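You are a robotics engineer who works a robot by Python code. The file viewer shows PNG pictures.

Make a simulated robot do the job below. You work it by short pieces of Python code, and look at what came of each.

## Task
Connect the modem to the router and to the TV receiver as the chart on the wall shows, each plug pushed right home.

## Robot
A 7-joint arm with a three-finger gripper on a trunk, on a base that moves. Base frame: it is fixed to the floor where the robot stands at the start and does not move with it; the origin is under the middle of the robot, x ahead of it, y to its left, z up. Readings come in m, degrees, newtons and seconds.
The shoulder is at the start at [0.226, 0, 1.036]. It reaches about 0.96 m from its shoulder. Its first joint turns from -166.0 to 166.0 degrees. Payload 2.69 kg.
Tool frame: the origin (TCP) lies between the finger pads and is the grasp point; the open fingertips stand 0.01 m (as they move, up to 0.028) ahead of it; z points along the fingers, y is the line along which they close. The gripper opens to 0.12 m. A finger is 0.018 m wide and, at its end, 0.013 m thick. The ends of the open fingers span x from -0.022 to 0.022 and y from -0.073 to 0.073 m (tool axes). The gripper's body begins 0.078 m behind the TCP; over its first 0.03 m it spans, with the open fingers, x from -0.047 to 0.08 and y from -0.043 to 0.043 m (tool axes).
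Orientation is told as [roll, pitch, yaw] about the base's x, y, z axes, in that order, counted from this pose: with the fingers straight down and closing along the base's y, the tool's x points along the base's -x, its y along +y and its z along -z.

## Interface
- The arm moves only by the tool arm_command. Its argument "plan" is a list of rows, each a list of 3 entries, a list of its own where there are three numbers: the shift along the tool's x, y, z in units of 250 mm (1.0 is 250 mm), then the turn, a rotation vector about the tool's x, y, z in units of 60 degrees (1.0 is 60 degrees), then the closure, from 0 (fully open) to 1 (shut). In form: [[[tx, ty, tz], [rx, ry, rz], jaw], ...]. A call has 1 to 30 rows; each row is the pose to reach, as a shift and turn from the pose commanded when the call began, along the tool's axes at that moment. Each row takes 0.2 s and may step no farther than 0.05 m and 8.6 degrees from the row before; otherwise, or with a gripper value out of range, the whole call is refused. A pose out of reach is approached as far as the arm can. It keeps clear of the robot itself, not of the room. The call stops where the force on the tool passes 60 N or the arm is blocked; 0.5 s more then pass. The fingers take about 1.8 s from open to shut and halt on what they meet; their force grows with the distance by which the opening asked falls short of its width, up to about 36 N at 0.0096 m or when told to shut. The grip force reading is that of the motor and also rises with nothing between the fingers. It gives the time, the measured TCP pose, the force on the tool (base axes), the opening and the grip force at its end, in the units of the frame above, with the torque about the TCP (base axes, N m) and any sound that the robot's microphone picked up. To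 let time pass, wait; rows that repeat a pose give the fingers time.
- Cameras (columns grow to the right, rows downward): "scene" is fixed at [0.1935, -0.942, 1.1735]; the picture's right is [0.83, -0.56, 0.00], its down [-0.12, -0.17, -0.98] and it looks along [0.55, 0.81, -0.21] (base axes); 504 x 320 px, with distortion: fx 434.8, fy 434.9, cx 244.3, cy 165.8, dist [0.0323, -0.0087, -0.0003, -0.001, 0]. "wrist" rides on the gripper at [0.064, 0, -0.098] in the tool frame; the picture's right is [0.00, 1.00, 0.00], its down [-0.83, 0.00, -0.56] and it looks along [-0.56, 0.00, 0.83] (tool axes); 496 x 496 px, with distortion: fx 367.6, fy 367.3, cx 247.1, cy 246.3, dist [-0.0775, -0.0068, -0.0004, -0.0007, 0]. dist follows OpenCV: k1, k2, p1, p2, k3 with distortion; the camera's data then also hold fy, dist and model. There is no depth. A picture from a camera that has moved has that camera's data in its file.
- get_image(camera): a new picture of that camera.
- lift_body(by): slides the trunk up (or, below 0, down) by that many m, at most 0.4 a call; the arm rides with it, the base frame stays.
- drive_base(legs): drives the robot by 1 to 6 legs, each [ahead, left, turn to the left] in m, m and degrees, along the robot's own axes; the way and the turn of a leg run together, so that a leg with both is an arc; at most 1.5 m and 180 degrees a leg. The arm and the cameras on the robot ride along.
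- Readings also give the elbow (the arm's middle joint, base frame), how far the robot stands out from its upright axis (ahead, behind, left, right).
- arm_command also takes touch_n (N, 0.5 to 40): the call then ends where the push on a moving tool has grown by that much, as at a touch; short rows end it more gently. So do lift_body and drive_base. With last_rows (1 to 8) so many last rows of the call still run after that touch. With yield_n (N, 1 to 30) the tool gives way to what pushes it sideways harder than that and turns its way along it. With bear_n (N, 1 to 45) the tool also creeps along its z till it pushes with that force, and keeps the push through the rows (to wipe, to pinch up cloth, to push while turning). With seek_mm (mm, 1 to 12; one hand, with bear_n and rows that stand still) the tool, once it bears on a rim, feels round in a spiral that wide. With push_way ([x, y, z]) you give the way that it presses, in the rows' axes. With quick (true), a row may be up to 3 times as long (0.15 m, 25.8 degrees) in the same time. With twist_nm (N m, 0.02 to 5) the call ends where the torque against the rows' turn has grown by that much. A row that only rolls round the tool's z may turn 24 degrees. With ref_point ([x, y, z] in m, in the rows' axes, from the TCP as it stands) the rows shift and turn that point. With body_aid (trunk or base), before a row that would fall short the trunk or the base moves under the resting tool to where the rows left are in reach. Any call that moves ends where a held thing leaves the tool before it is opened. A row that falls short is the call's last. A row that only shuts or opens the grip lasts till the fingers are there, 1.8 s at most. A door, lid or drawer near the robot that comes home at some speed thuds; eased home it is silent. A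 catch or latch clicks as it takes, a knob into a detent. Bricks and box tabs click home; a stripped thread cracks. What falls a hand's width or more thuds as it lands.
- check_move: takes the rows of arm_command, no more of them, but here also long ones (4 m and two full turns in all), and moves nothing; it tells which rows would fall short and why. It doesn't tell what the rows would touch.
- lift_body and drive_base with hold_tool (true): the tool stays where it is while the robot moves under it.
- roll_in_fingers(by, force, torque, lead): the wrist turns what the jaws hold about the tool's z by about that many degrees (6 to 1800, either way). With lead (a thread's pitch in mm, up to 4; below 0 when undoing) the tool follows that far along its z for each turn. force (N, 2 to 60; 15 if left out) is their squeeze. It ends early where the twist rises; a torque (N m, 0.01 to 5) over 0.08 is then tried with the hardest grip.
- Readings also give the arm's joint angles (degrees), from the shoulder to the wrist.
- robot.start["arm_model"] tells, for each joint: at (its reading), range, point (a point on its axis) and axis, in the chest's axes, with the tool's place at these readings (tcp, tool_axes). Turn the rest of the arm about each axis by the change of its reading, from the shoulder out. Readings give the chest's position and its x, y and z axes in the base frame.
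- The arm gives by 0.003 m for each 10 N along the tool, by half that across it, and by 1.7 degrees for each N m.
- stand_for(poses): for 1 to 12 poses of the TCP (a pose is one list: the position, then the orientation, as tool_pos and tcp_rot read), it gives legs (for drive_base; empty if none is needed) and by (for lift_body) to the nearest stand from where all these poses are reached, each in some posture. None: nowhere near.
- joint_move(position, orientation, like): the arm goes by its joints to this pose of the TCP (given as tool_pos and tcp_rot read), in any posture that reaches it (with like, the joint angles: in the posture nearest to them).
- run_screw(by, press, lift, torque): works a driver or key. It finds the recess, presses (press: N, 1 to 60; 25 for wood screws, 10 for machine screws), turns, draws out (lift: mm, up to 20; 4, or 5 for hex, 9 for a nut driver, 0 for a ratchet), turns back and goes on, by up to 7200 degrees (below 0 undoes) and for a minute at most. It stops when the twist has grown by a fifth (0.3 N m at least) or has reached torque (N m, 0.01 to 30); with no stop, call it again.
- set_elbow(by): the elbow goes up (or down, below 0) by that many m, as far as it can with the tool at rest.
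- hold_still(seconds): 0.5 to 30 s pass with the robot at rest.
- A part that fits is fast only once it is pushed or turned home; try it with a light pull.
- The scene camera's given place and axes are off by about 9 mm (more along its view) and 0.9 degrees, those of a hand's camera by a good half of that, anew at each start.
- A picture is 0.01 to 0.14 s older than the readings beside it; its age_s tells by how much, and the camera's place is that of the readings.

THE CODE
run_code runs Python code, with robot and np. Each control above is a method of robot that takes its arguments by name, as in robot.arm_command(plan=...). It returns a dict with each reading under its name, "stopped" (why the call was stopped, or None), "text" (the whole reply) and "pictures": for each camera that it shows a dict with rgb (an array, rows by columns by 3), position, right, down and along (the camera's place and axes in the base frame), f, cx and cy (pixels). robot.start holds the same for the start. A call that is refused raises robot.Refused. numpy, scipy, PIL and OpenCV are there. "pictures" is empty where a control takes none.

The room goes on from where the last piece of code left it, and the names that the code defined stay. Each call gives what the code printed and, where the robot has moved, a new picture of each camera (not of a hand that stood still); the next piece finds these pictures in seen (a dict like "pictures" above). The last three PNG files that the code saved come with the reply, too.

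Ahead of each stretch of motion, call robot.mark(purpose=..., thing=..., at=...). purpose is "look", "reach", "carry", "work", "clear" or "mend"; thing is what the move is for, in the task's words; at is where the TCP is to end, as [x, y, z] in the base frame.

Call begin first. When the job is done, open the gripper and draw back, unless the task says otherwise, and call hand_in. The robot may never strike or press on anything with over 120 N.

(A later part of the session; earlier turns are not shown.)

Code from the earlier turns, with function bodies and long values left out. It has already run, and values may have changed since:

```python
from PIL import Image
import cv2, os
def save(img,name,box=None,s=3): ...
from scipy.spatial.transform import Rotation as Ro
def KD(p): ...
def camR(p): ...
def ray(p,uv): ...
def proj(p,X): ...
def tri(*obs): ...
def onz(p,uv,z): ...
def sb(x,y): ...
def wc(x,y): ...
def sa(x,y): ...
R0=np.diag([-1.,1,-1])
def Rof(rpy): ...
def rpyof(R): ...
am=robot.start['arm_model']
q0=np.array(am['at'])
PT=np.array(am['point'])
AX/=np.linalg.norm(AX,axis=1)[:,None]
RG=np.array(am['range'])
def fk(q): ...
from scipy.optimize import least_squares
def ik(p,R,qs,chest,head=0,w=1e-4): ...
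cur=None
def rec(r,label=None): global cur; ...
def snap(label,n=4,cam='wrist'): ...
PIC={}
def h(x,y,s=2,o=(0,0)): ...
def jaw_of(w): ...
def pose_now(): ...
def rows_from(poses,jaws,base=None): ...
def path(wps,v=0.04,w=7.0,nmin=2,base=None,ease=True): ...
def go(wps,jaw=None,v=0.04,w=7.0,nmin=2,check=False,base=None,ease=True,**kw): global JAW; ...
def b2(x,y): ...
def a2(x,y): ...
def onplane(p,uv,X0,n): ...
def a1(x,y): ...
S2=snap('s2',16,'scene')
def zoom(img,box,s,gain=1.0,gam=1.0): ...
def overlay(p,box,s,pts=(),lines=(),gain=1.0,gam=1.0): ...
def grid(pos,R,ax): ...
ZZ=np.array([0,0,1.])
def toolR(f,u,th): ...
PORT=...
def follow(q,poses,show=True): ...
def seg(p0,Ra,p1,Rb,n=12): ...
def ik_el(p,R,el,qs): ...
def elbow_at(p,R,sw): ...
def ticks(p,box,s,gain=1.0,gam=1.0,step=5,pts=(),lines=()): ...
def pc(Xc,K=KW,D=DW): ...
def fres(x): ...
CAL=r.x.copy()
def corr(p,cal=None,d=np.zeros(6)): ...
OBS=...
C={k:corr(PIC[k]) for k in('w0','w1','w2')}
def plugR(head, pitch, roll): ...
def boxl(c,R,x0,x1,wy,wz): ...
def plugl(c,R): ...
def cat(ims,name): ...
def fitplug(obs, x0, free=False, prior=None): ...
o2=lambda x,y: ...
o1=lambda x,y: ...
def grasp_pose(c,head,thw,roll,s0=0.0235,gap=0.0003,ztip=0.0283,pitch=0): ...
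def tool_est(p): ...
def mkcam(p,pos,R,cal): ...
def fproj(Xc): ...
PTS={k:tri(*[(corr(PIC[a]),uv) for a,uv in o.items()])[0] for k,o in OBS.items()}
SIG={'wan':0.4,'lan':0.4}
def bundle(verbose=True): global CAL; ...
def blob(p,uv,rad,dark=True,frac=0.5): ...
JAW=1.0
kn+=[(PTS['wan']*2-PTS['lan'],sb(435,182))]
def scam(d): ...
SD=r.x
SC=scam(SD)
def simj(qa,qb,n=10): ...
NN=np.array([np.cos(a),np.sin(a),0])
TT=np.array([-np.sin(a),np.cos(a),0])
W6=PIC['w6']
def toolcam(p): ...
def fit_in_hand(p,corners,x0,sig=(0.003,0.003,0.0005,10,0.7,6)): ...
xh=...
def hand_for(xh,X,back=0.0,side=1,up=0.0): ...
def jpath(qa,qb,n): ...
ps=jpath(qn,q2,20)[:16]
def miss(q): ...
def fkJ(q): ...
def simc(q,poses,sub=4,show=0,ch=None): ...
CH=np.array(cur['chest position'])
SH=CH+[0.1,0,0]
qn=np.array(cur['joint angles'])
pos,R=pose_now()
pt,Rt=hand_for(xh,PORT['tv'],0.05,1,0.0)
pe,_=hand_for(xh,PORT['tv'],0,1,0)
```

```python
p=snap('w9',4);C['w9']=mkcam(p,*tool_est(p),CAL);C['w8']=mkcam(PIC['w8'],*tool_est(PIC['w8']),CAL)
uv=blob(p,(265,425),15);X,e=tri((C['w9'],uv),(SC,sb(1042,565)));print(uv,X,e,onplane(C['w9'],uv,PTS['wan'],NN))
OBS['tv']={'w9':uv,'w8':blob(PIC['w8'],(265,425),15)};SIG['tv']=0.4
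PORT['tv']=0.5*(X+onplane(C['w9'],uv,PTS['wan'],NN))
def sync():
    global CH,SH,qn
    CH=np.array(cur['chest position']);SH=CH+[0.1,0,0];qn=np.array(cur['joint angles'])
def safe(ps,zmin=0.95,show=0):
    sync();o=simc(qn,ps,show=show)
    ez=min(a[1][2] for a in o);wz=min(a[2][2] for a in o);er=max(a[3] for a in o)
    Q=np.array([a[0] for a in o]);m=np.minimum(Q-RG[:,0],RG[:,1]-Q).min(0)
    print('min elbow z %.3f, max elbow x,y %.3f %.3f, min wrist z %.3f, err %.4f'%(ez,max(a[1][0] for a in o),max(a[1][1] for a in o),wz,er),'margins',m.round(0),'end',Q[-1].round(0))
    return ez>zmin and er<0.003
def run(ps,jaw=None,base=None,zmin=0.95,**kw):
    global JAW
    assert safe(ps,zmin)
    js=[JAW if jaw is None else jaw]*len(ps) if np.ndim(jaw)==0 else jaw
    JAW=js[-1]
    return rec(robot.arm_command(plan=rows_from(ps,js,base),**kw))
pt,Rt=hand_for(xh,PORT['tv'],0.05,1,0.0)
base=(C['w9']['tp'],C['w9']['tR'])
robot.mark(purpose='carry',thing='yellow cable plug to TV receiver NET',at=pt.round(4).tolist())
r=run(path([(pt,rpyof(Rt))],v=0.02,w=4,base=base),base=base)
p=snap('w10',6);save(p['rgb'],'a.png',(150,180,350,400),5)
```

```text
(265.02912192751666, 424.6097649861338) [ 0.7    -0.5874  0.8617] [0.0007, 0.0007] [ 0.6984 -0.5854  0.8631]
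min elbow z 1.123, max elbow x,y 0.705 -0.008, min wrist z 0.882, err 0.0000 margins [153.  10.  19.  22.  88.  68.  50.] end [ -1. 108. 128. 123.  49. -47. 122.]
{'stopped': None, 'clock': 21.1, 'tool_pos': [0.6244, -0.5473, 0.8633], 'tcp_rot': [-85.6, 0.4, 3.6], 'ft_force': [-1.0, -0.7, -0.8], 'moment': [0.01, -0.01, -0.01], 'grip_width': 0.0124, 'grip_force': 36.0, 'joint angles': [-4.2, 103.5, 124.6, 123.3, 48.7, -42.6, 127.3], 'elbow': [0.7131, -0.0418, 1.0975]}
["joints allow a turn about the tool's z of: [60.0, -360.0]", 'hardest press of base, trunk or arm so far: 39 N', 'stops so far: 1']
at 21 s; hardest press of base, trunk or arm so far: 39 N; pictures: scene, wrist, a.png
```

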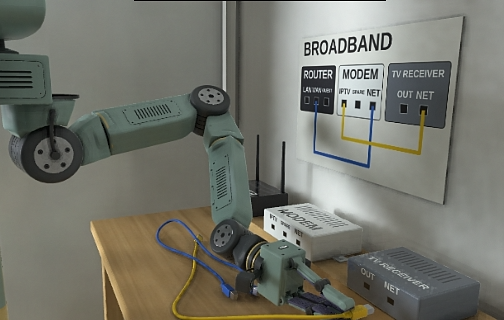

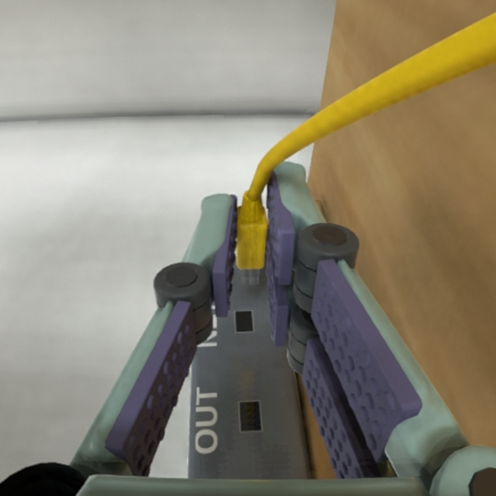

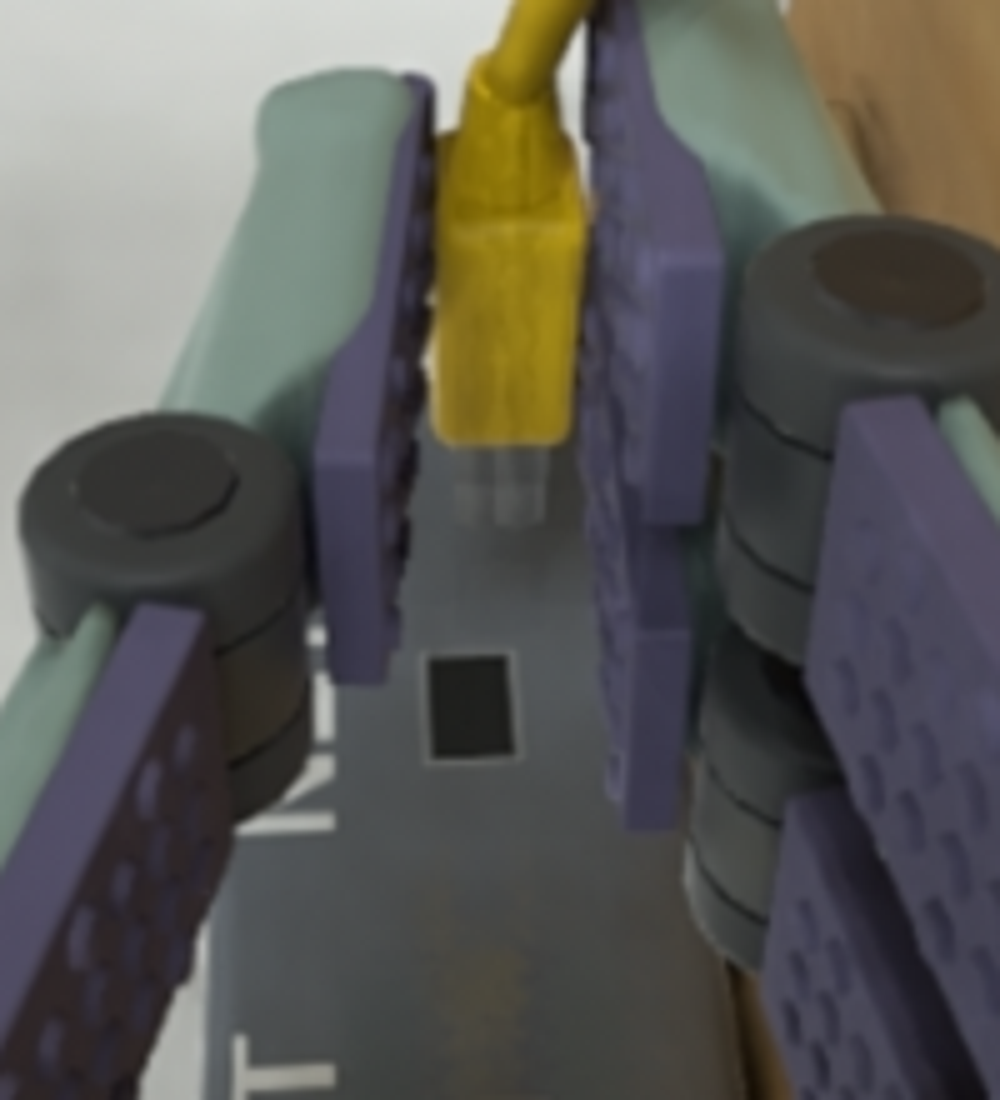

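```python
W10=PIC['w10']
def darkquad(p,uv,rad):
    g=p['rgb'].mean(2);u0,v0=int(round(uv[0])),int(round(uv[1]))
    a=g[v0-rad:v0+rad+1,u0-rad:u0+rad+1];big=cv2.resize(a,None,fx=8,fy=8,interpolation=cv2.INTER_CUBIC)
    c0=np.median(a[rad-2:rad+3,rad-2:rad+3]);bg=np.percentile(a,70)
    m=(big<(c0+bg)/2).astype(np.uint8);n,lab=cv2.connectedComponents(m);m=lab==lab[rad*8+4,rad*8+4]
    ys,xs=np.nonzero(m);return (u0-rad+(xs.mean()+0.5)/8-0.5,v0-rad+(ys.mean()+0.5)/8-0.5),m.sum()/64
OBS['tv']['w10'],ar=darkquad(W10,(244,321),14);uo,ar2=darkquad(W10,(250,416),19);print(OBS['tv'],ar,uo,ar2)
del OBS['tv']['w8']
bundle()
c=C['w10'];X=PTS['tv'];Xo=onplane(c,uo,X,NN);print('out',Xo,Xo-X,(X-PTS['wan'])@NN)
def plug_world(c,xh): return c['tp']+c['tR']@R0.T@xh[:3],c['tR']@R0.T@plugR(*xh[3:])
cw,Rw=plug_world(c,xh);d=X-cw;print('port from plug: fwd,left,up',d@NN,d@TT,d[2]);print(Rw)
def portl(X,w=0.0122,hh=0.0086): return [[X+TT*a*w/2+ZZ*b*hh/2 for a,b in[(-1,-1),(1,-1),(1,1),(-1,1),(-1,-1)]]]
overlay(c,(215,190,290,440),5,(),plugl(cw,Rw)+portl(X)+portl(Xo),1.6,0.8).save('a.png')
S10=snap('s10',6,'scene');Image.fromarray(zoom(S10['rgb'],(270,260,420,320),8,1.3,0.9)).save('b.png')
```

```text
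{'w9': (265.02912192751666, 424.6097649861338), 'w8': (264.80917115632275, 424.8044644017533), 'w10': (np.float64(243.54169448153093), np.float64(321.04409274093854))} 315.984375 (np.float64(249.83708518818293), np.float64(415.9014171532636)) 540.53125
rms 0.4294214827966824 max 1.7230821123890507 cam [ 0.0706 -0.0001 -0.0985] [-0.2663 -0.5822 -0.4339] ztip [0.01   0.0281 0.0274 0.0002] dims [0.0248 0.0118 0.012 ]
w0 [ 0.2 -0.3  0.3] [-0.02 -0.04 -0.03]
w1 [ 0.2 -0.1  0.5] [-0.05 -0.02  0.03]
w10 [-0.4 -0.4  0.1] [-0.   -0.   -0.01]
w2 [-0.1  0.3 -0.6] [0.02 0.03 0.01]
w3 [-0.2 -0.1 -0.2] [-0.02 -0.01 -0.01]
w4 [-0.1  0.2  0.1] [-0.   -0.01  0.01]
w9 [ 0.4  0.4 -0.1] [0.01 0.   0.02]
{'wan': array([ 0.7869, -0.0269,  0.8626]), 'lan': array([0.794 , 0.0173, 0.8625]), 'shT': array([0.811 , 0.1   , 0.8373]), 'shB': array([0.8101, 0.0998, 0.7989]), 'rBL': array([0.8017, 0.0553, 0.8401]), 'tv': array([ 0.6971, -0.5831,  0.8638])}
{'B': array([ 0.7074, -0.0863,  0.8085, 53.0702,  1.0024, 10.5149])}
out [ 0.7048 -0.5345  0.8636] [ 0.0077  0.0485 -0.0002] -0.0017047182225944505
port from plug: fwd,left,up 0.04777236460939261 0.0020516361787234864 0.0019562108295831937
[[ 0.988  -0.0022  0.1546]
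 [-0.1546  0.0005  0.988 ]
 [-0.0022 -1.      0.0001]]
at 21 s; hardest press of base, trunk or arm so far: 39 N; pictures: a.png, b.png
```

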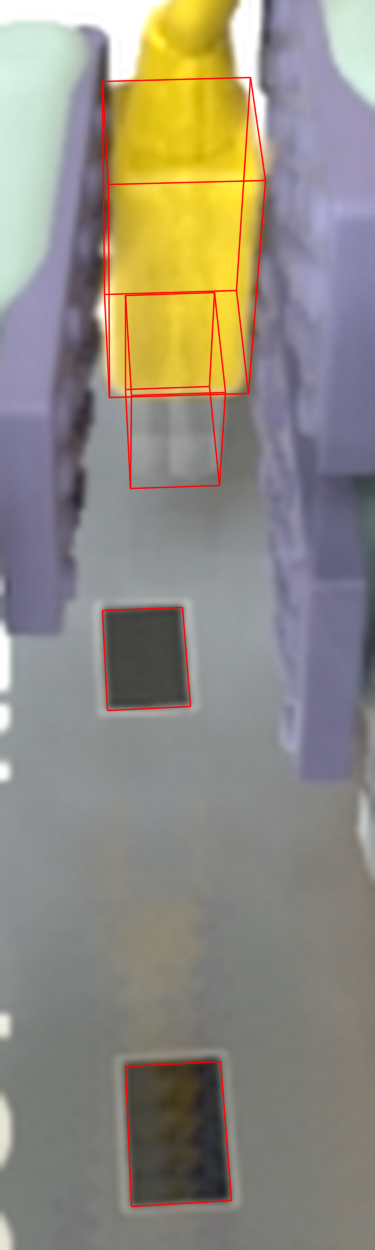

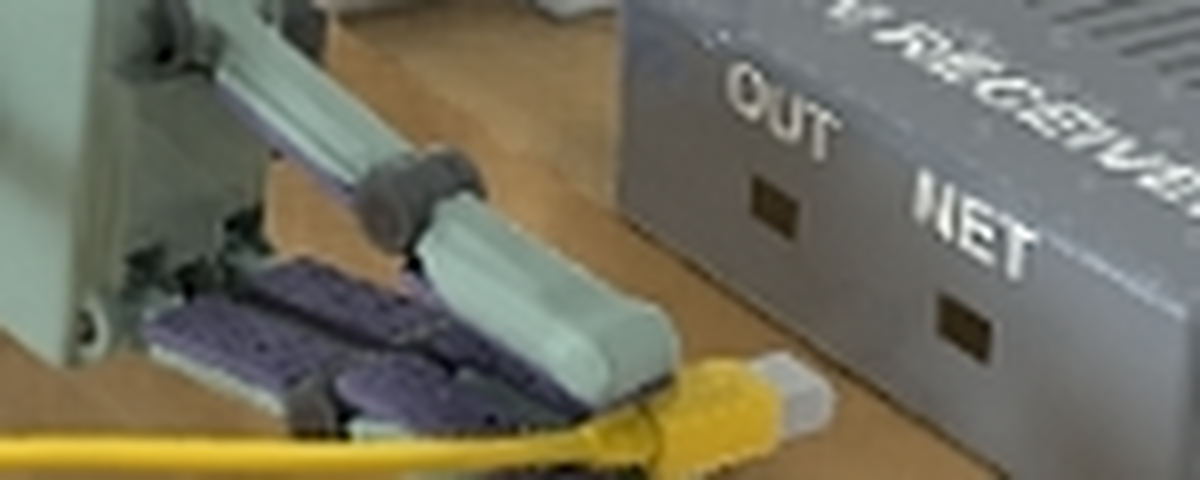

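```python
PTS_out=Xo
def fit_scene(Sp,kn,w=None):
    r=least_squares(lambda d:np.r_[np.concatenate([(proj(scam(d),X)[0]-uv)*ww for X,uv,ww in kn]),d[:3]/0.007,d[3:]/np.radians(0.6)],SD,x_scale=1e-3)
    q=scam(r.x);q['rgb']=Sp['rgb'];print(r.x,r.fun.round(1));return q,r.x
suv={k:darkquad(S10,uv,5)[0] for k,uv in dict(tv=(390,300),out=(366,285)).items()}
suv.update({k:darkquad(S2,uv,4)[0] for k,uv in dict(iptv=(272.5,226),spare=(284,234),net=(298,242)).items()});print(suv)
KN=[(X_,uv,0.7) for X_,uv in kn]+[(PTS['tv'],suv['tv'],2),(Xo,suv['out'],2)]
SC,SD=fit_scene(S10,KN)
overlay(SC,(335,285,400,320),18,(),plugl(cw,Rw)+portl(X)+portl(Xo),1.3,0.9).save('a.png')
```

```text
{'tv': (np.float64(390.00200252951095), np.float64(300.53067032040474)), 'out': (np.float64(366.2650906074528), np.float64(285.50953930576827)), 'iptv': (np.float64(272.606202611626), np.float64(226.32071398483572)), 'spare': (np.float64(284.4000905068383), np.float64(233.70891995172968)), 'net': (np.float64(297.6537932389937), np.float64(242.09571540880503))}
[ 0.004   0.0056  0.0054  0.0032 -0.0083 -0.0061] [ 0.3 -0.2  0.3  0.2  0.2 -0.   0.9  0.2 -0.9  0.1  0.3 -0.  -0.4 -0.4
  0.2  0.3  0.6  0.8  0.8  0.3 -0.8 -0.6]
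at 21 s; hardest press of base, trunk or arm so far: 39 N; pictures: a.png
```

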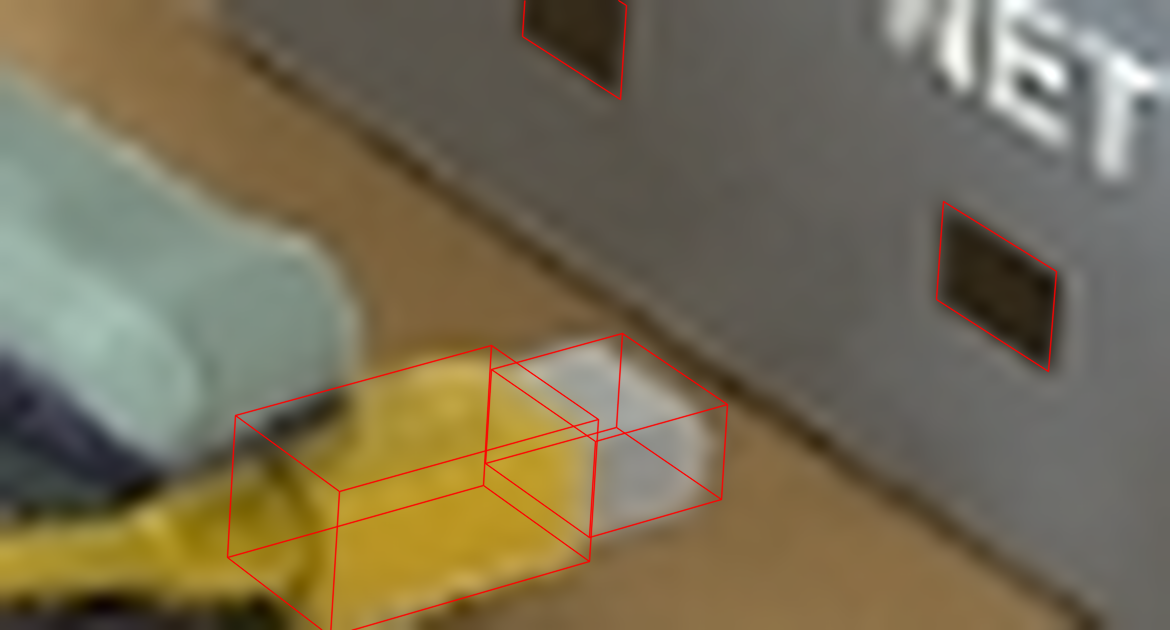

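```python
def shift(d,n=3,base=None):
    p0,R=base if base else pose_now();u=np.linspace(0,1,n+1)[1:];u=0.5*u+0.5*(3*u**2-2*u**3)
    return [(p0+np.array(d)*t,R) for t in u]
base=(c['tp'],c['tR'])
d=NN*0.031+TT*0.001+ZZ*0.0019
robot.mark(purpose='work',thing='yellow cable plug into TV receiver NET',at=(base[0]+d+NN*0.017).round(4).tolist())
r=run(shift(d,4,base),base=base)
p=snap('w11',6);S11=snap('s11',6,'scene')
cat([ticks(p,(222,235,280,325),10,1.7,0.8),ticks(S11,(360,282,405,320),16,1.3,0.9)],'a.png')
```

```text
min elbow z 1.094, max elbow x,y 0.712 -0.032, min wrist z 0.882, err 0.0000 margins [158.  21.  23.  24. 111.  73.  46.] end [ -6. 103. 124. 119.  53. -38. 122.]
{'stopped': None, 'clock': 22.4, 'tool_pos': [0.6556, -0.5519, 0.8664], 'tcp_rot': [-85.6, 0.3, 3.6], 'ft_force': [0.2, 0.5, 0.3], 'moment': [0.0, -0.02, -0.04], 'grip_width': 0.0124, 'grip_force': 35.8, 'joint angles': [-5.9, 102.9, 123.3, 119.1, 53.1, -38.2, 122.5], 'elbow': [0.7136, -0.0311, 1.0943]}
["joints allow a turn about the tool's z of: [70.0, -360.0]", 'hardest press of base, trunk or arm so far: 39 N', 'stops so far: 1']
at 22 s; hardest press of base, trunk or arm so far: 39 N; pictures: scene, wrist, a.png
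```

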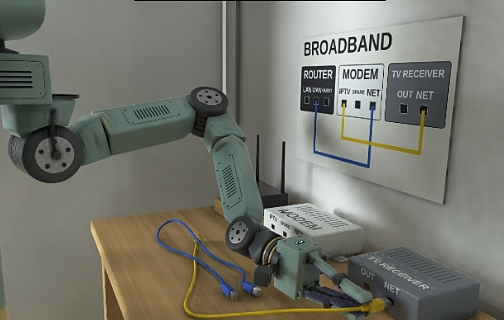

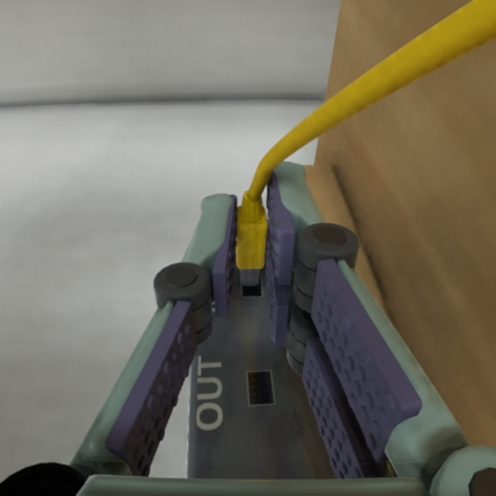

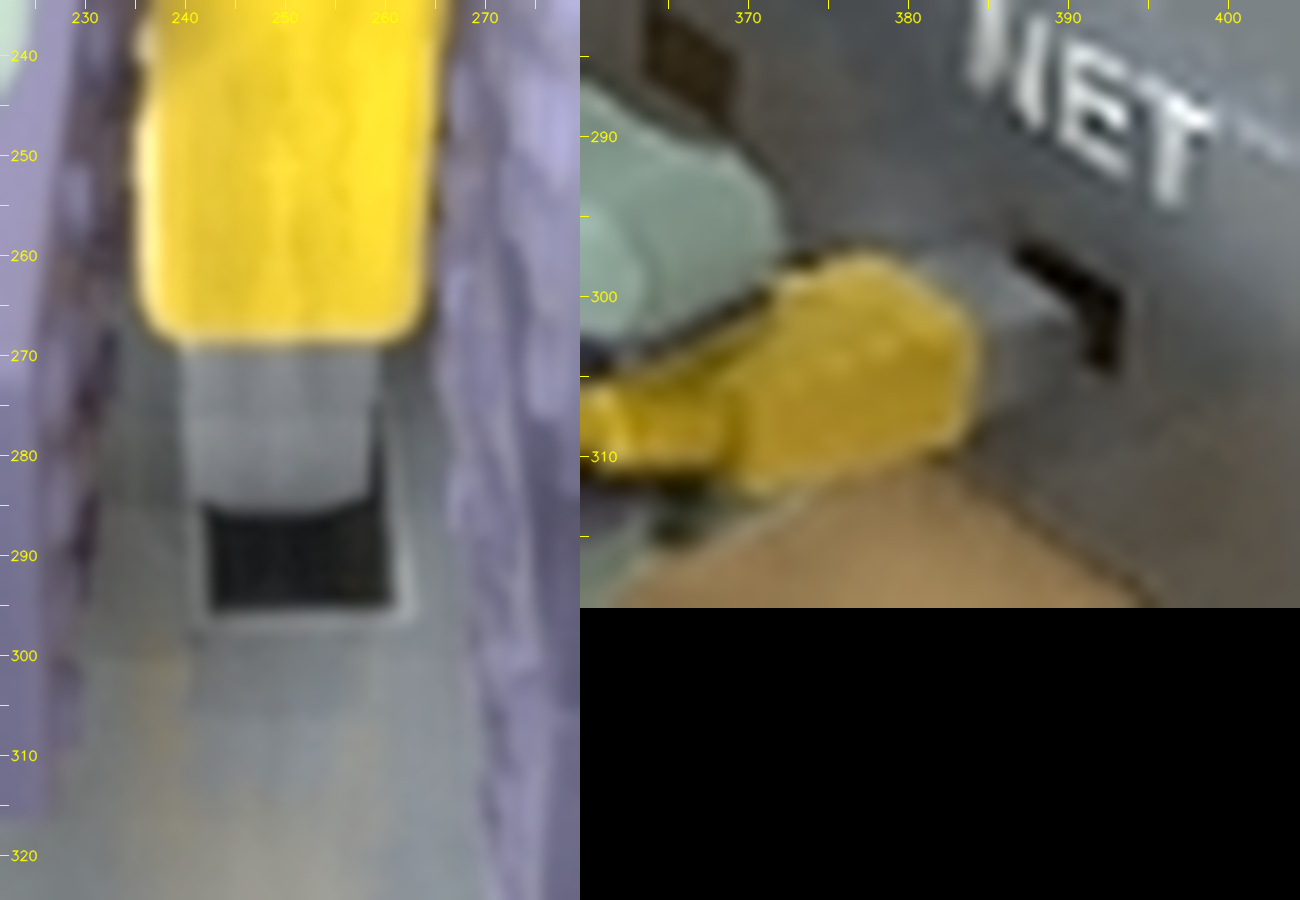

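```python
C['w11']=mkcam(p,*tool_est(p),CAL);base=(C['w11']['tp'],C['w11']['tR']);p0,Rb=base
off=TT*0.0005-ZZ*0.0010
ps=[(p0+off+NN*d,Rb) for d in(0.001,0.003,0.005,0.007,0.009,0.011,0.013,0.015,0.017,0.0185)]
r=run(ps,base=base,touch_n=10)
def prog():
    d=np.array(cur['tool_pos'])-p0;F=np.array(cur.get('mean force') or cur['ft_force']);print('moved fwd,left,up',(np.array([d@NN,d@TT,d[2]])*1000).round(1),'F',np.array([F@NN,F@TT,F[2]]).round(1))
prog()
def views(n,wbox=(215,185,290,330),sbox=(355,280,405,320)):
    p=snap('w'+n,4);s=snap('s'+n,4,'scene')
    cat([ticks(p,wbox,6,1.7,0.8),ticks(s,sbox,int(800/(sbox[2]-sbox[0])),1.3,0.9)],'a.png');return p,s
views('12');
```

```text
min elbow z 1.089, max elbow x,y 0.712 -0.027, min wrist z 0.883, err 0.0000 margins [157.  21.  24.  28. 107.  77.  50.] end [ -7. 102. 123. 116.  57. -36. 119.]
{'stopped': "stopped in row 10: the force on the tool changed by as much as was asked; the commanded pose now lies on the row's line, as far along as the tool got", 'clock': 25.2, 'tool_pos': [0.6681, -0.5544, 0.8662], 'tcp_rot': [-85.6, 0.4, 3.3], 'ft_force': [-1.3, -0.7, 0.3], 'moment': [-0.03, 0.0, -0.04], 'grip_width': 0.0124, 'grip_force': 36.2, 'joint angles': [-6.7, 102.1, 122.8, 117.0, 55.9, -36.0, 120.1], 'elbow': [0.7129, -0.0285, 1.0902]}
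["joints allow a turn about the tool's z of: [70.0, -360.0]", 'hardest press of base, trunk or arm so far: 39 N', 'stops so far: 1', "stopped in row 10: the force on the tool changed by as much as was asked; the commanded pose now lies on the row's line, as far along as the tool got"]
moved fwd,left,up [12.9 -1.1 -0.5] F [-1.2 -0.9  0.3]
at 25 s; hardest press of base, trunk or arm so far: 39 N; pictures: scene, wrist, a.png
```

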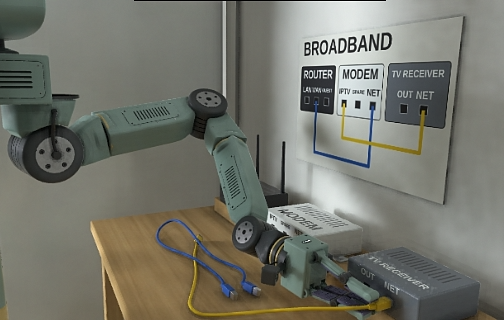

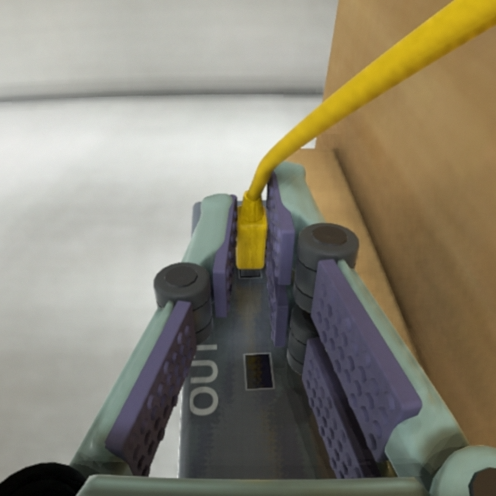

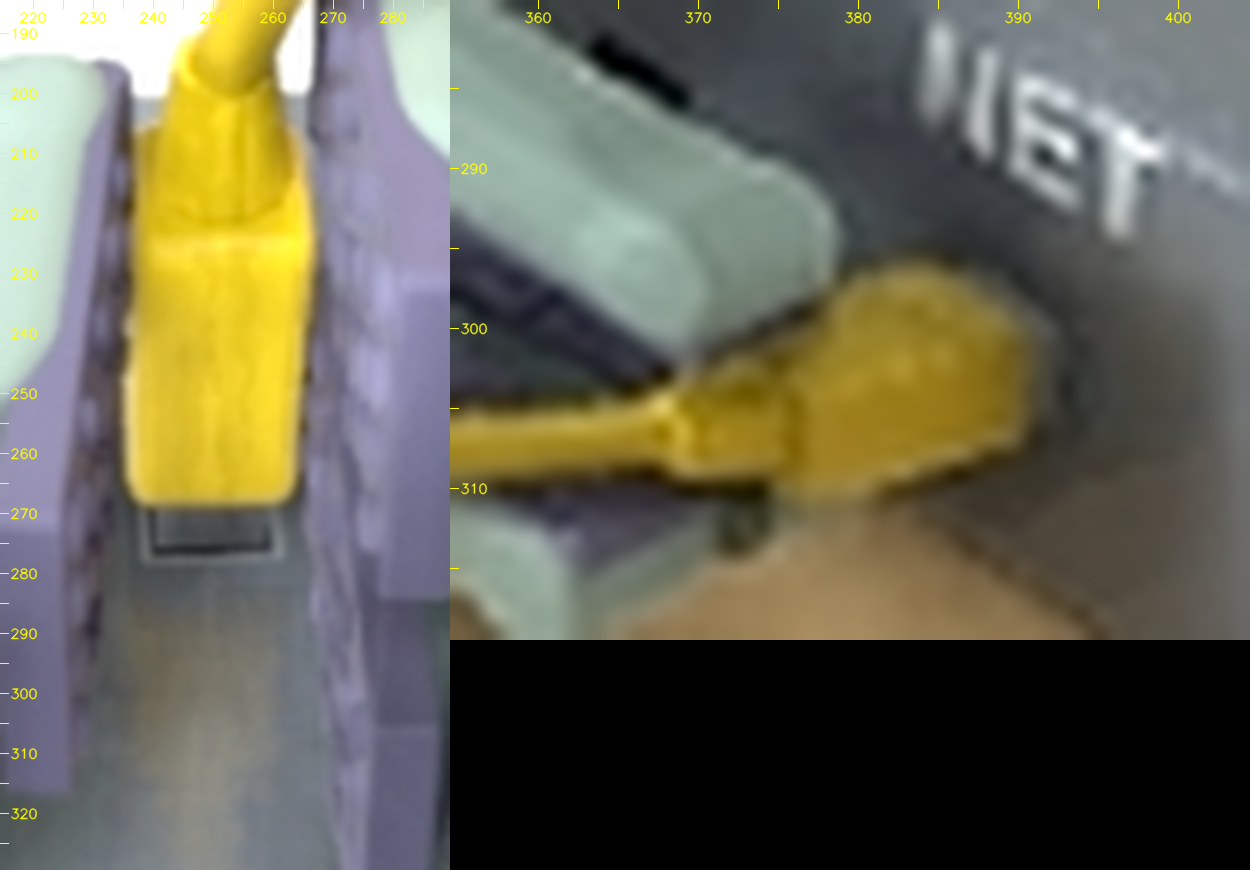

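```python
pp,Rb=pose_now()
way=(Rb.T@NN).tolist()
r=rec(robot.arm_command(plan=[[[0,0,0],[0,0,0],1.0]]*5,bear_n=22,push_way=way))
prog();views('13');
```

```text
{'stopped': None, 'clock': 26.5, 'tool_pos': [0.6732, -0.5532, 0.8654], 'tcp_rot': [-85.5, 0.4, 2.2], 'ft_force': [-18.1, 8.6, 1.3], 'moment': [0.0, 0.04, -0.33], 'grip_width': 0.0124, 'grip_force': 35.9, 'joint angles': [-7.4, 101.2, 122.1, 115.5, 59.4, -33.7, 117.3], 'elbow': [0.7122, -0.022, 1.0849]}
['mean force: [-11.39, 6.29, 0.81]', "joints allow a turn about the tool's z of: [70.0, -360.0]", 'heard: snap', 'hardest press of base, trunk or arm so far: 39 N', 'stops so far: 1']
moved fwd,left,up [17.7  0.9 -1.3] F [-12.2   4.4   0.8]
at 27 s; hardest press of base, trunk or arm so far: 39 N; pictures: scene, wrist, a.png
```

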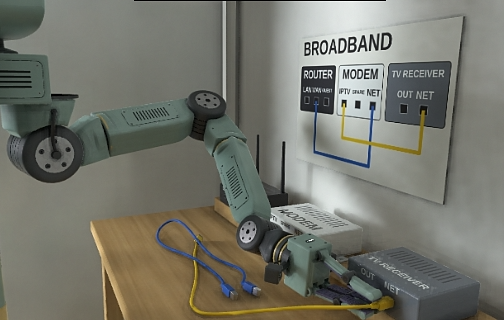

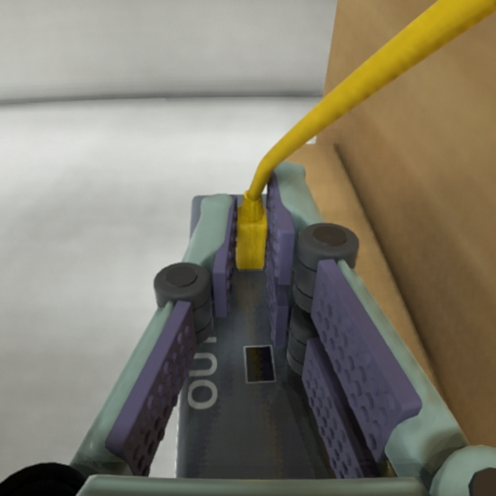

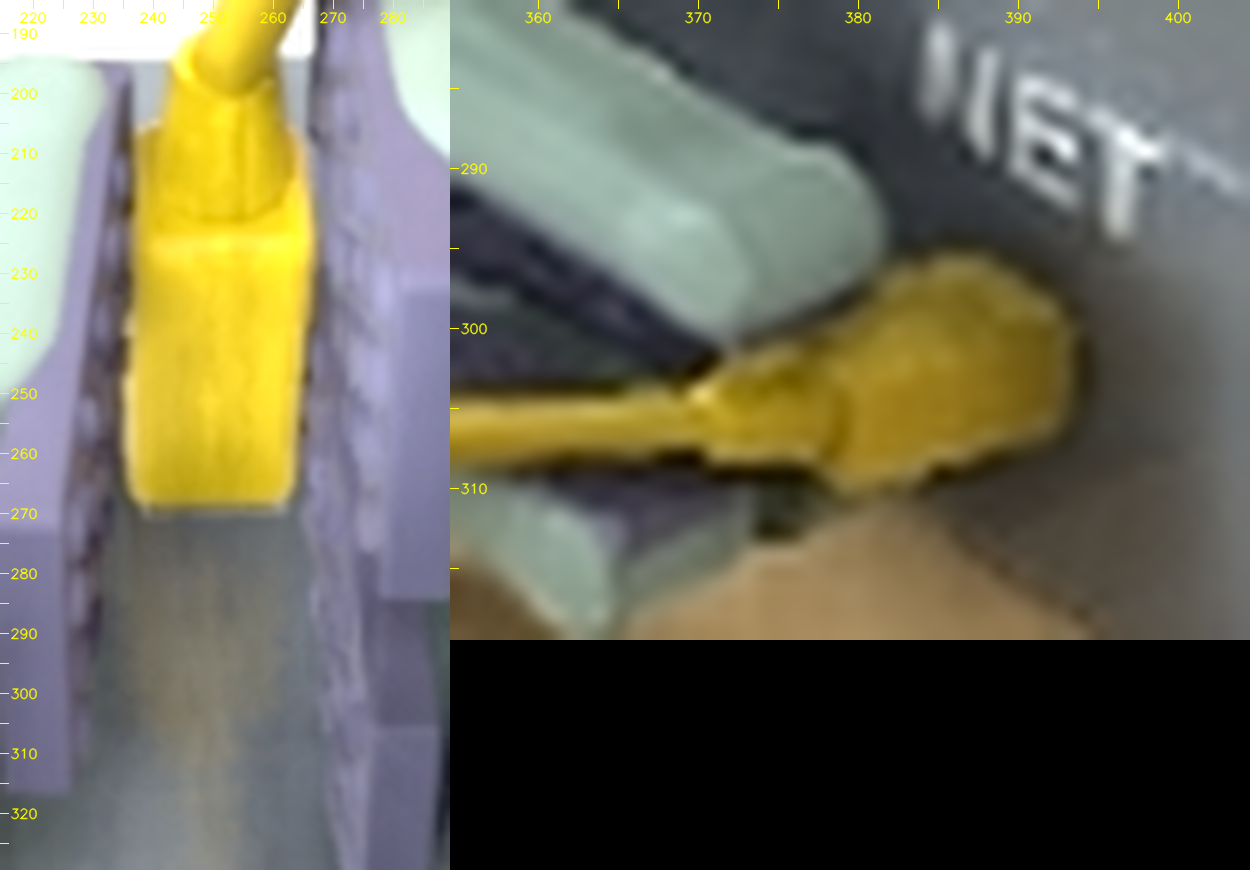

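```python
pp,Rb=pose_now()
r=rec(robot.arm_command(plan=[[[0,0,0],[0,0,0],1.0]]*6,bear_n=4,push_way=(-Rb.T@NN).tolist()))
prog();views('14');
```

```text
{'stopped': None, 'clock': 27.9, 'tool_pos': [0.6731, -0.5543, 0.8646], 'tcp_rot': [-85.7, 0.3, 3.8], 'ft_force': [5.4, -1.5, -0.1], 'moment': [0.0, 0.01, 0.09], 'grip_width': 0.0124, 'grip_force': 36.0, 'joint angles': [-6.6, 101.9, 122.6, 116.6, 55.5, -36.0, 120.4], 'elbow': [0.7094, -0.0252, 1.0896]}
['mean force: [0.28, -0.12, 0.28]', "joints allow a turn about the tool's z of: [70.0, -360.0]", 'hardest press of base, trunk or arm so far: 39 N', 'stops so far: 1']
moved fwd,left,up [17.8 -0.2 -2.1] F [ 0.3 -0.1  0.3]
at 28 s; hardest press of base, trunk or arm so far: 39 N; pictures: scene, wrist, a.png
```

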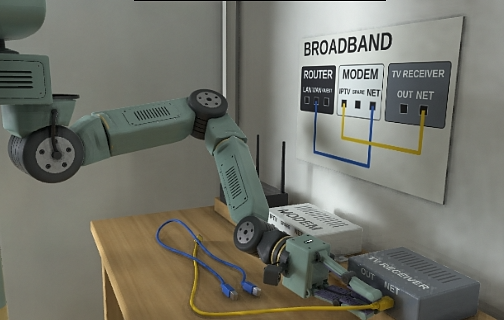

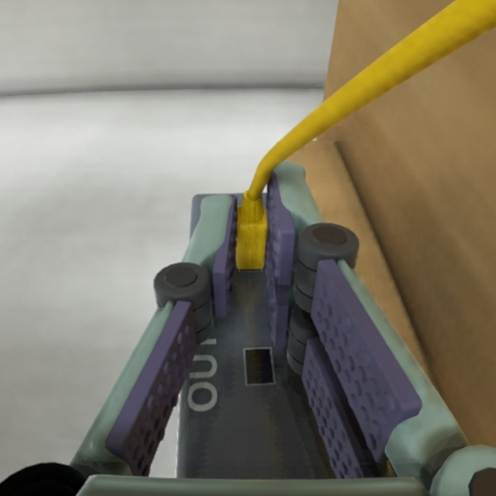

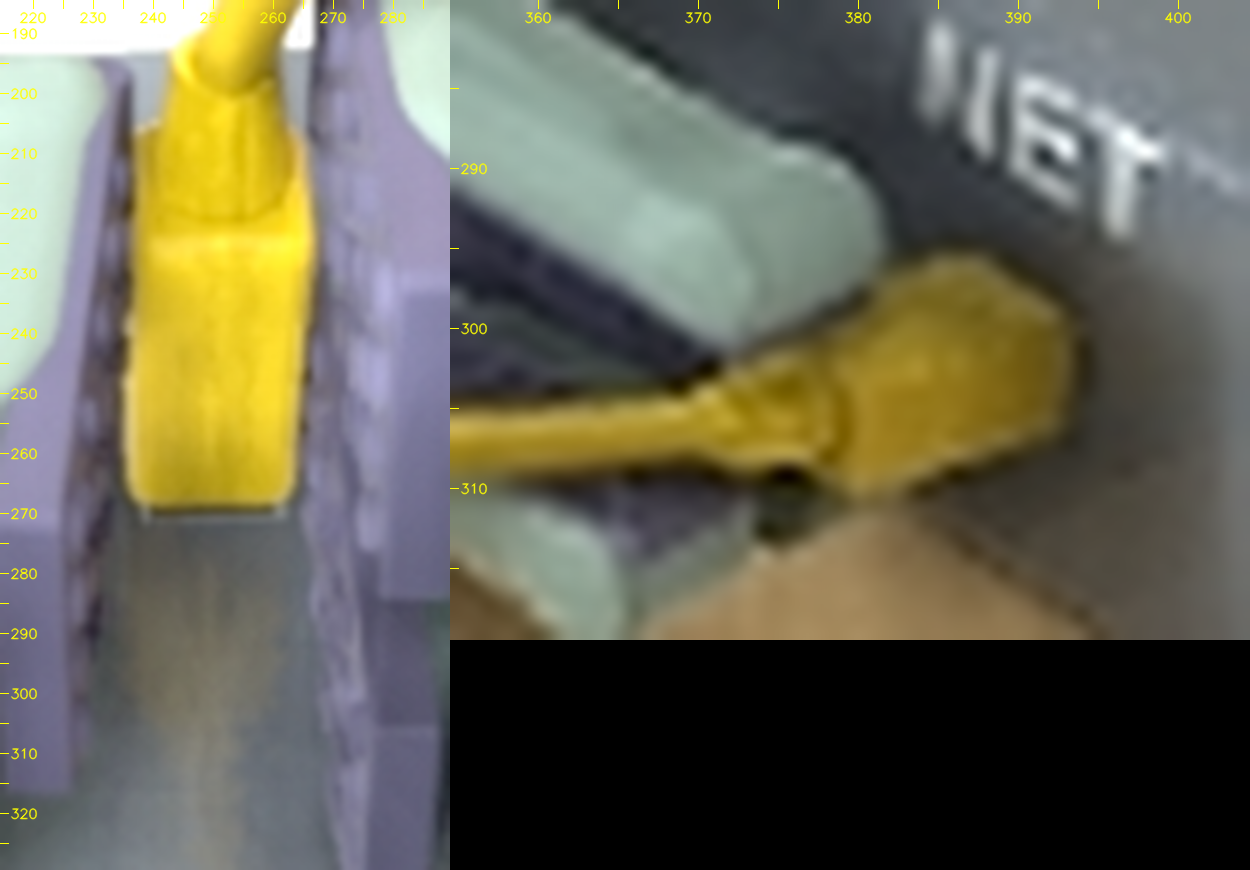

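```python
S14=snap('s14',16,'scene')
Image.fromarray(zoom(S14['rgb'],(140,205,280,320),8,1.3,0.9)).save('a.png')
cat([Image.fromarray(zoom(s['rgb'],(183,222,218,257),17,1.3,0.9)) for s in(S2,S14)],'b.png')
```

```text
at 28 s; hardest press of base, trunk or arm so far: 39 N; pictures: a.png, b.png
```

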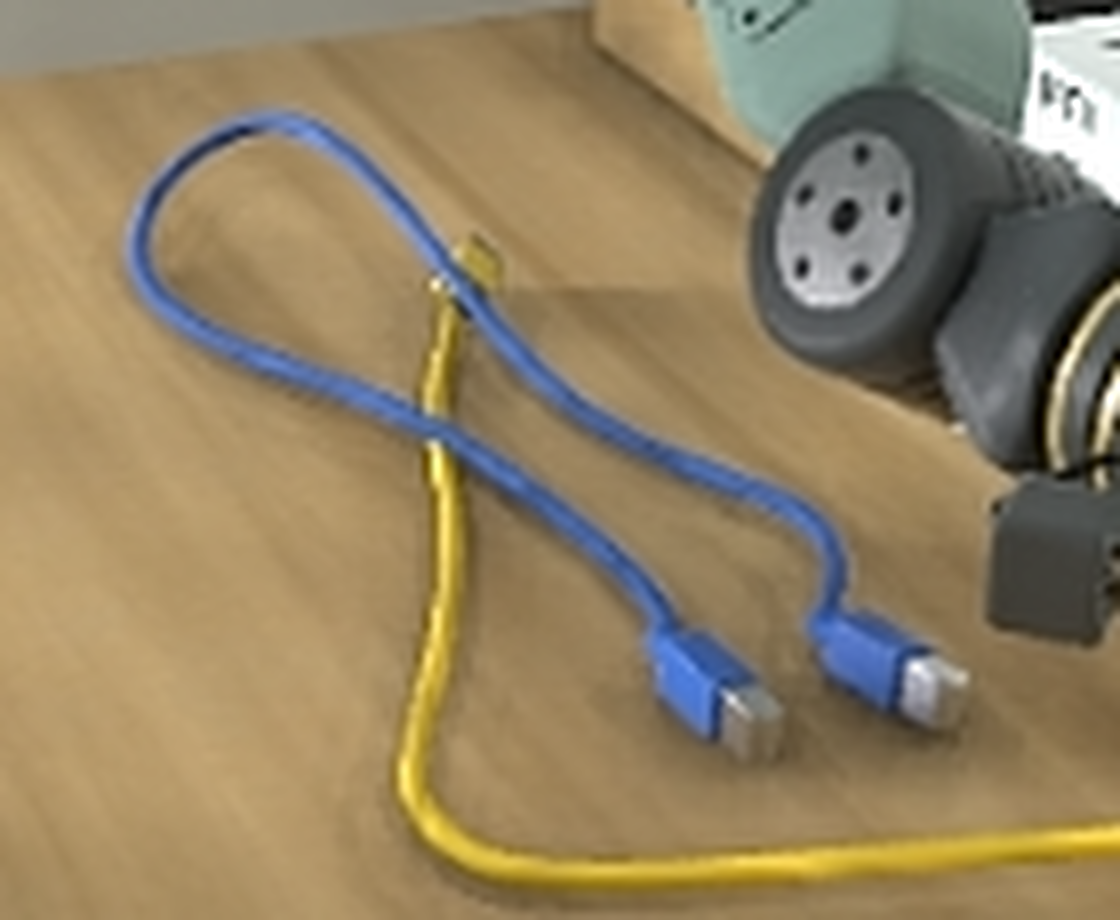

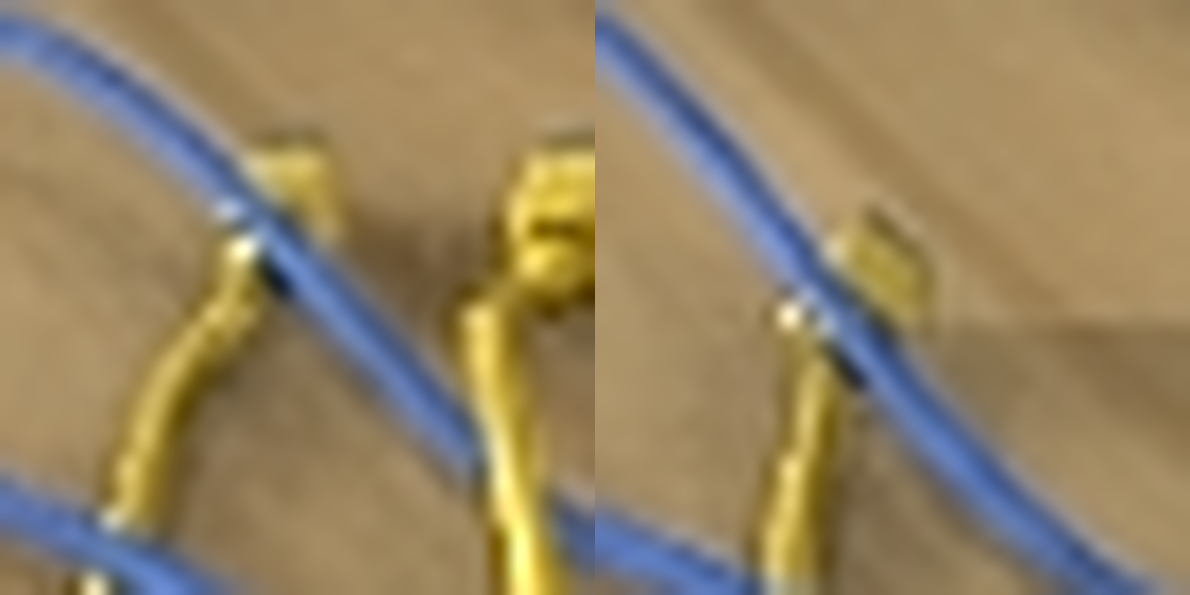

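```python
SC14=dict(SC,rgb=S14['rgb'])
def sa2(x,y): return h(x,y,8,(140,205))
for nm,uv in dict(b1f=(735,715),b1r=(675,655),b2f=(912,678),b2r=(845,635),yAf=(480,262),yAr=(452,300)).items(): print(nm,onz(SC,sa2(*uv),0.8075))
c6=mkcam(W6,*tool_est(W6),CAL);print(onz(c6,(112,22),0.814),onz(c6,(160,22),0.814))
def postures(p,R,ch,sws=(40,55,70)):
    global CH,SH
    CH0=CH;CH=ch;SH=ch+[0.1,0,0];out=[]
    for sw in sws:
        el=elbow_at(p,R,sw);s=np.sign(sw)
        d=p-R[:,2]*0.2354-SH;az=np.degrees(np.arctan2(d[1],d[0]))
        q,e=ik_el(p,R,el,np.array([-az-45*s,105,110*s,120,60*s,70,0.]))
        if e>1e-3: continue
        for fl in(0,1):
            qq=q.copy()
            if fl: qq[4]+=180;qq[5]*=-1;qq[6]+=180
            qq=(qq+180)%360-180
            qq,e=ik(p,R,qq,ch,0,w=1e-3)
            if e<1e-3 and np.all((qq>RG[:,0]+2)&(qq<RG[:,1]-2)): out.append((sw,qq))
    CH=CH0;SH=CH+[0.1,0,0];return out
cb2=np.array([0.621,-0.345,0.8075])
xhn=np.array([0.0234,0,-0.0314,0,-13,3])
Pg,Rg=grasp_pose(cb2,-97,14,10,ztip=0.0275)
import time
for bx,by in[(0.128,-0.039),(0.128,-0.2),(0.05,-0.2),(0.1,-0.33)]:
    ch=np.array([bx+0.1265,by,1.034]);print('base',bx,by)
    for sw,q in postures(Pg,Rg,ch):
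        for side in(1,-1):
            P2,R2=hand_for(xhn,PTS['wan'],0.05,side);P3,_=hand_for(xhn,PTS['wan'],0.0,side)
            up=Pg+[0,0,0.08]
            ps_=seg(Pg,Rg,up,Rg,1)+seg(up,Rg,P2+[0,0,0.04],R2,10)+[(P2,R2),(P3,R2)]
            o=simc(q,ps_,sub=2,ch=ch);Q=np.array([a[0] for a in o]);m=np.minimum(Q-RG[:,0],RG[:,1]-Q).min(0)
            print('  sw',sw,q.round(0),'side',side,'->',Q[-1].round(0),'elz %.2f ely %.2f err %.3f'%(min(a[1][2] for a in o),max(a[1][1] for a in o),max(a[3] for a in o)),'minmarg',m.min().round(0),m.argmin()+1)
```

```text
b1f [ 0.5759 -0.3522  0.8075]
b1r [ 0.5796 -0.3217  0.8075]
b2f [ 0.6174 -0.3603  0.8075]
b2r [ 0.6167 -0.3353  0.8075]
yAf [ 0.6606 -0.0843  0.8075]
yAr [ 0.6397 -0.1059  0.8075]
[ 0.6225 -0.3557  0.814 ] [ 0.6232 -0.3302  0.814 ]
base 0.128 -0.039
  sw 70 [ -27.  109.   96.  125. -114.  -61.    5.] side 1 -> [ -89.   73.  100.  103. -160.  -70.    6.] elz 0.92 ely 0.31 err 0.000 minmarg 2.0 5
  sw 70 [ -27.  109.   96.  125. -114.  -61.    5.] side -1 -> [   5.  124.  147.  126.  -92. -115.  -87.] elz 1.18 ely 0.09 err 0.051 minmarg 0.0 3
base 0.128 -0.2
  sw 70 [ -57.  110.   93.  137.   63.   64. -156.] side 1 -> [ -87.   83.  105.   77.    8.   93. -163.] elz 0.98 ely 0.16 err 0.000 minmarg 7.0 7
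  sw 70 [ -57.  110.   93.  137.   63.   64. -156.] side -1 -> [-164.  124.   10.  144.   93.   74. -166.] elz 1.19 ely 0.09 err 0.480 minmarg 0.0 1
  sw 70 [ -57.  110.   93.  137. -117.  -64.   24.] side 1 -> [ -88.   74.   94.   77. -162.  -95.    9.] elz 0.93 ely 0.16 err 0.000 minmarg 0.0 5
  sw 70 [ -57.  110.   93.  137. -117.  -64.   24.] side -1 -> [ -24.  125.  147.  129.  -61. -114.  -76.] elz 1.18 ely 0.07 err 0.077 minmarg -1.0 2
base 0.05 -0.2
  sw 70 [ -52.  109.   97.  123.   60.   67. -147.] side 1 -> [ -73.   82.  104.   60.    5.   97. -163.] elz 0.98 ely 0.15 err 0.000 minmarg 7.0 7
  sw 70 [ -52.  109.   97.  123.   60.   67. -147.] side -1 -> [-103.  124.   56.  135.  133.  103. -171.] elz 1.18 ely 0.09 err 0.432 minmarg 0.0 2
  sw 70 [ -52.  109.   97.  123. -120.  -67.   33.] side 1 -> [ -74.   74.   91.   60. -162.  -99.   10.] elz 0.93 ely 0.15 err 0.000 minmarg 0.0 5
  sw 70 [ -52.  109.   97.  123. -120.  -67.   33.] side -1 -> [ -26.  118.  143.  116.  -53. -115.  -65.] elz 1.18 ely 0.05 err 0.057 minmarg 0.0 2
base 0.1 -0.33
  sw 70 [ -77.  110.   95.  132.   60.   71. -132.] side 1 -> [ -72.   89.  123.   43.  -10.  115. -152.] elz 1.01 ely 0.02 err 0.042 minmarg 0.0 6
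  sw 70 [ -77.  110.   95.  132.   60.   71. -132.] side -1 -> [-153.  123.   34.  147.  114.   73. -169.] elz 1.19 ely -0.01 err 0.428 minmarg 0.0 4
  sw 70 [ -77.  110.   95.  132. -120.  -71.   48.] side 1 -> [ -76.   77.   92.   46. -164. -114.   14.] elz 0.95 ely 0.02 err 0.032 minmarg 0.0 5
  sw 70 [ -77.  110.   95.  132. -120.  -71.   48.] side -1 -> [ -46.  118.  145.  124.  -35. -112.  -66.] elz 1.05 ely 0.03 err 0.084 minmarg 0.0 4
at 28 s; hardest press of base, trunk or arm so far: 39 N; pictures: none, as the robot has not moved
```

```python
pp,Rb=pose_now()
w1_=pp-Rb[:,2]*0.028-NN*0.008
pe=np.array([0.605,-0.49,0.975])
ps_=[(pp,Rb)]+path([(w1_,rpyof(Rb)),(w1_-Rb[:,2]*0.015-NN*0.02+ZZ*0.025,rpyof(Rb)),(pe,rpyof(Rb))],v=0.03)
robot.mark(purpose='clear',thing='yellow cable plug in TV receiver NET',at=pe.tolist())
r=run(ps_,jaw=jaw_of(0.028))
p=snap('w15',4);s=snap('s15',8,'scene');Image.fromarray(zoom(s['rgb'],(330,255,430,320),10,1.3,0.9)).save('a.png')
sync()
DB=np.array([-0.018,-0.16,0])
Ph=cb2+np.array([0.012,0.045,0.13]);Rh=Rg
for sw,q in postures(Ph-DB,Rh,CH,(60,70,80)): print(sw,q.round(0))
for sw,q in postures(Ph,Rh,CH+DB,(60,70,80)): print('after',sw,q.round(0))
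```

```text
min elbow z 1.088, max elbow x,y 0.714 0.027, min wrist z 0.882, err 0.0000 margins [146.   4.  24.   8. 107.  74.  48.] end [-18. 120. 112. 139.  41. -40. 123.]
{'stopped': None, 'clock': 30.7, 'tool_pos': [0.6033, -0.4911, 0.9755], 'tcp_rot': [-85.6, 0.2, 3.5], 'ft_force': [-0.1, -0.8, 0.6], 'moment': [0.01, 0.0, 0.01], 'grip_width': 0.0279, 'grip_force': 0.2, 'joint angles': [-21.5, 111.5, 106.7, 138.4, 34.3, -33.7, 135.3], 'elbow': [0.6818, 0.0538, 1.155]}
["joints allow a turn about the tool's z of: [50.0, -360.0]", 'hardest press of base, trunk or arm so far: 39 N', 'stops so far: 1']
70 [ -63.  116.   78.  130.   47.   75. -148.]
70 [ -63.  116.   78.  130. -133.  -75.   32.]
80 [ -61.  107.   75.  130.   52.   82. -154.]
80 [ -61.  107.   75.  130. -128.  -82.   26.]
after 70 [ -63.  116.   78.  130.   47.   75. -148.]
after 70 [ -63.  116.   78.  130. -133.  -75.   32.]
after 80 [ -61.  107.   75.  130.   52.   82. -154.]
after 80 [ -61.  107.   75.  130. -128.  -82.   26.]
at 31 s; hardest press of base, trunk or arm so far: 39 N; pictures: scene, wrist, a.png
```

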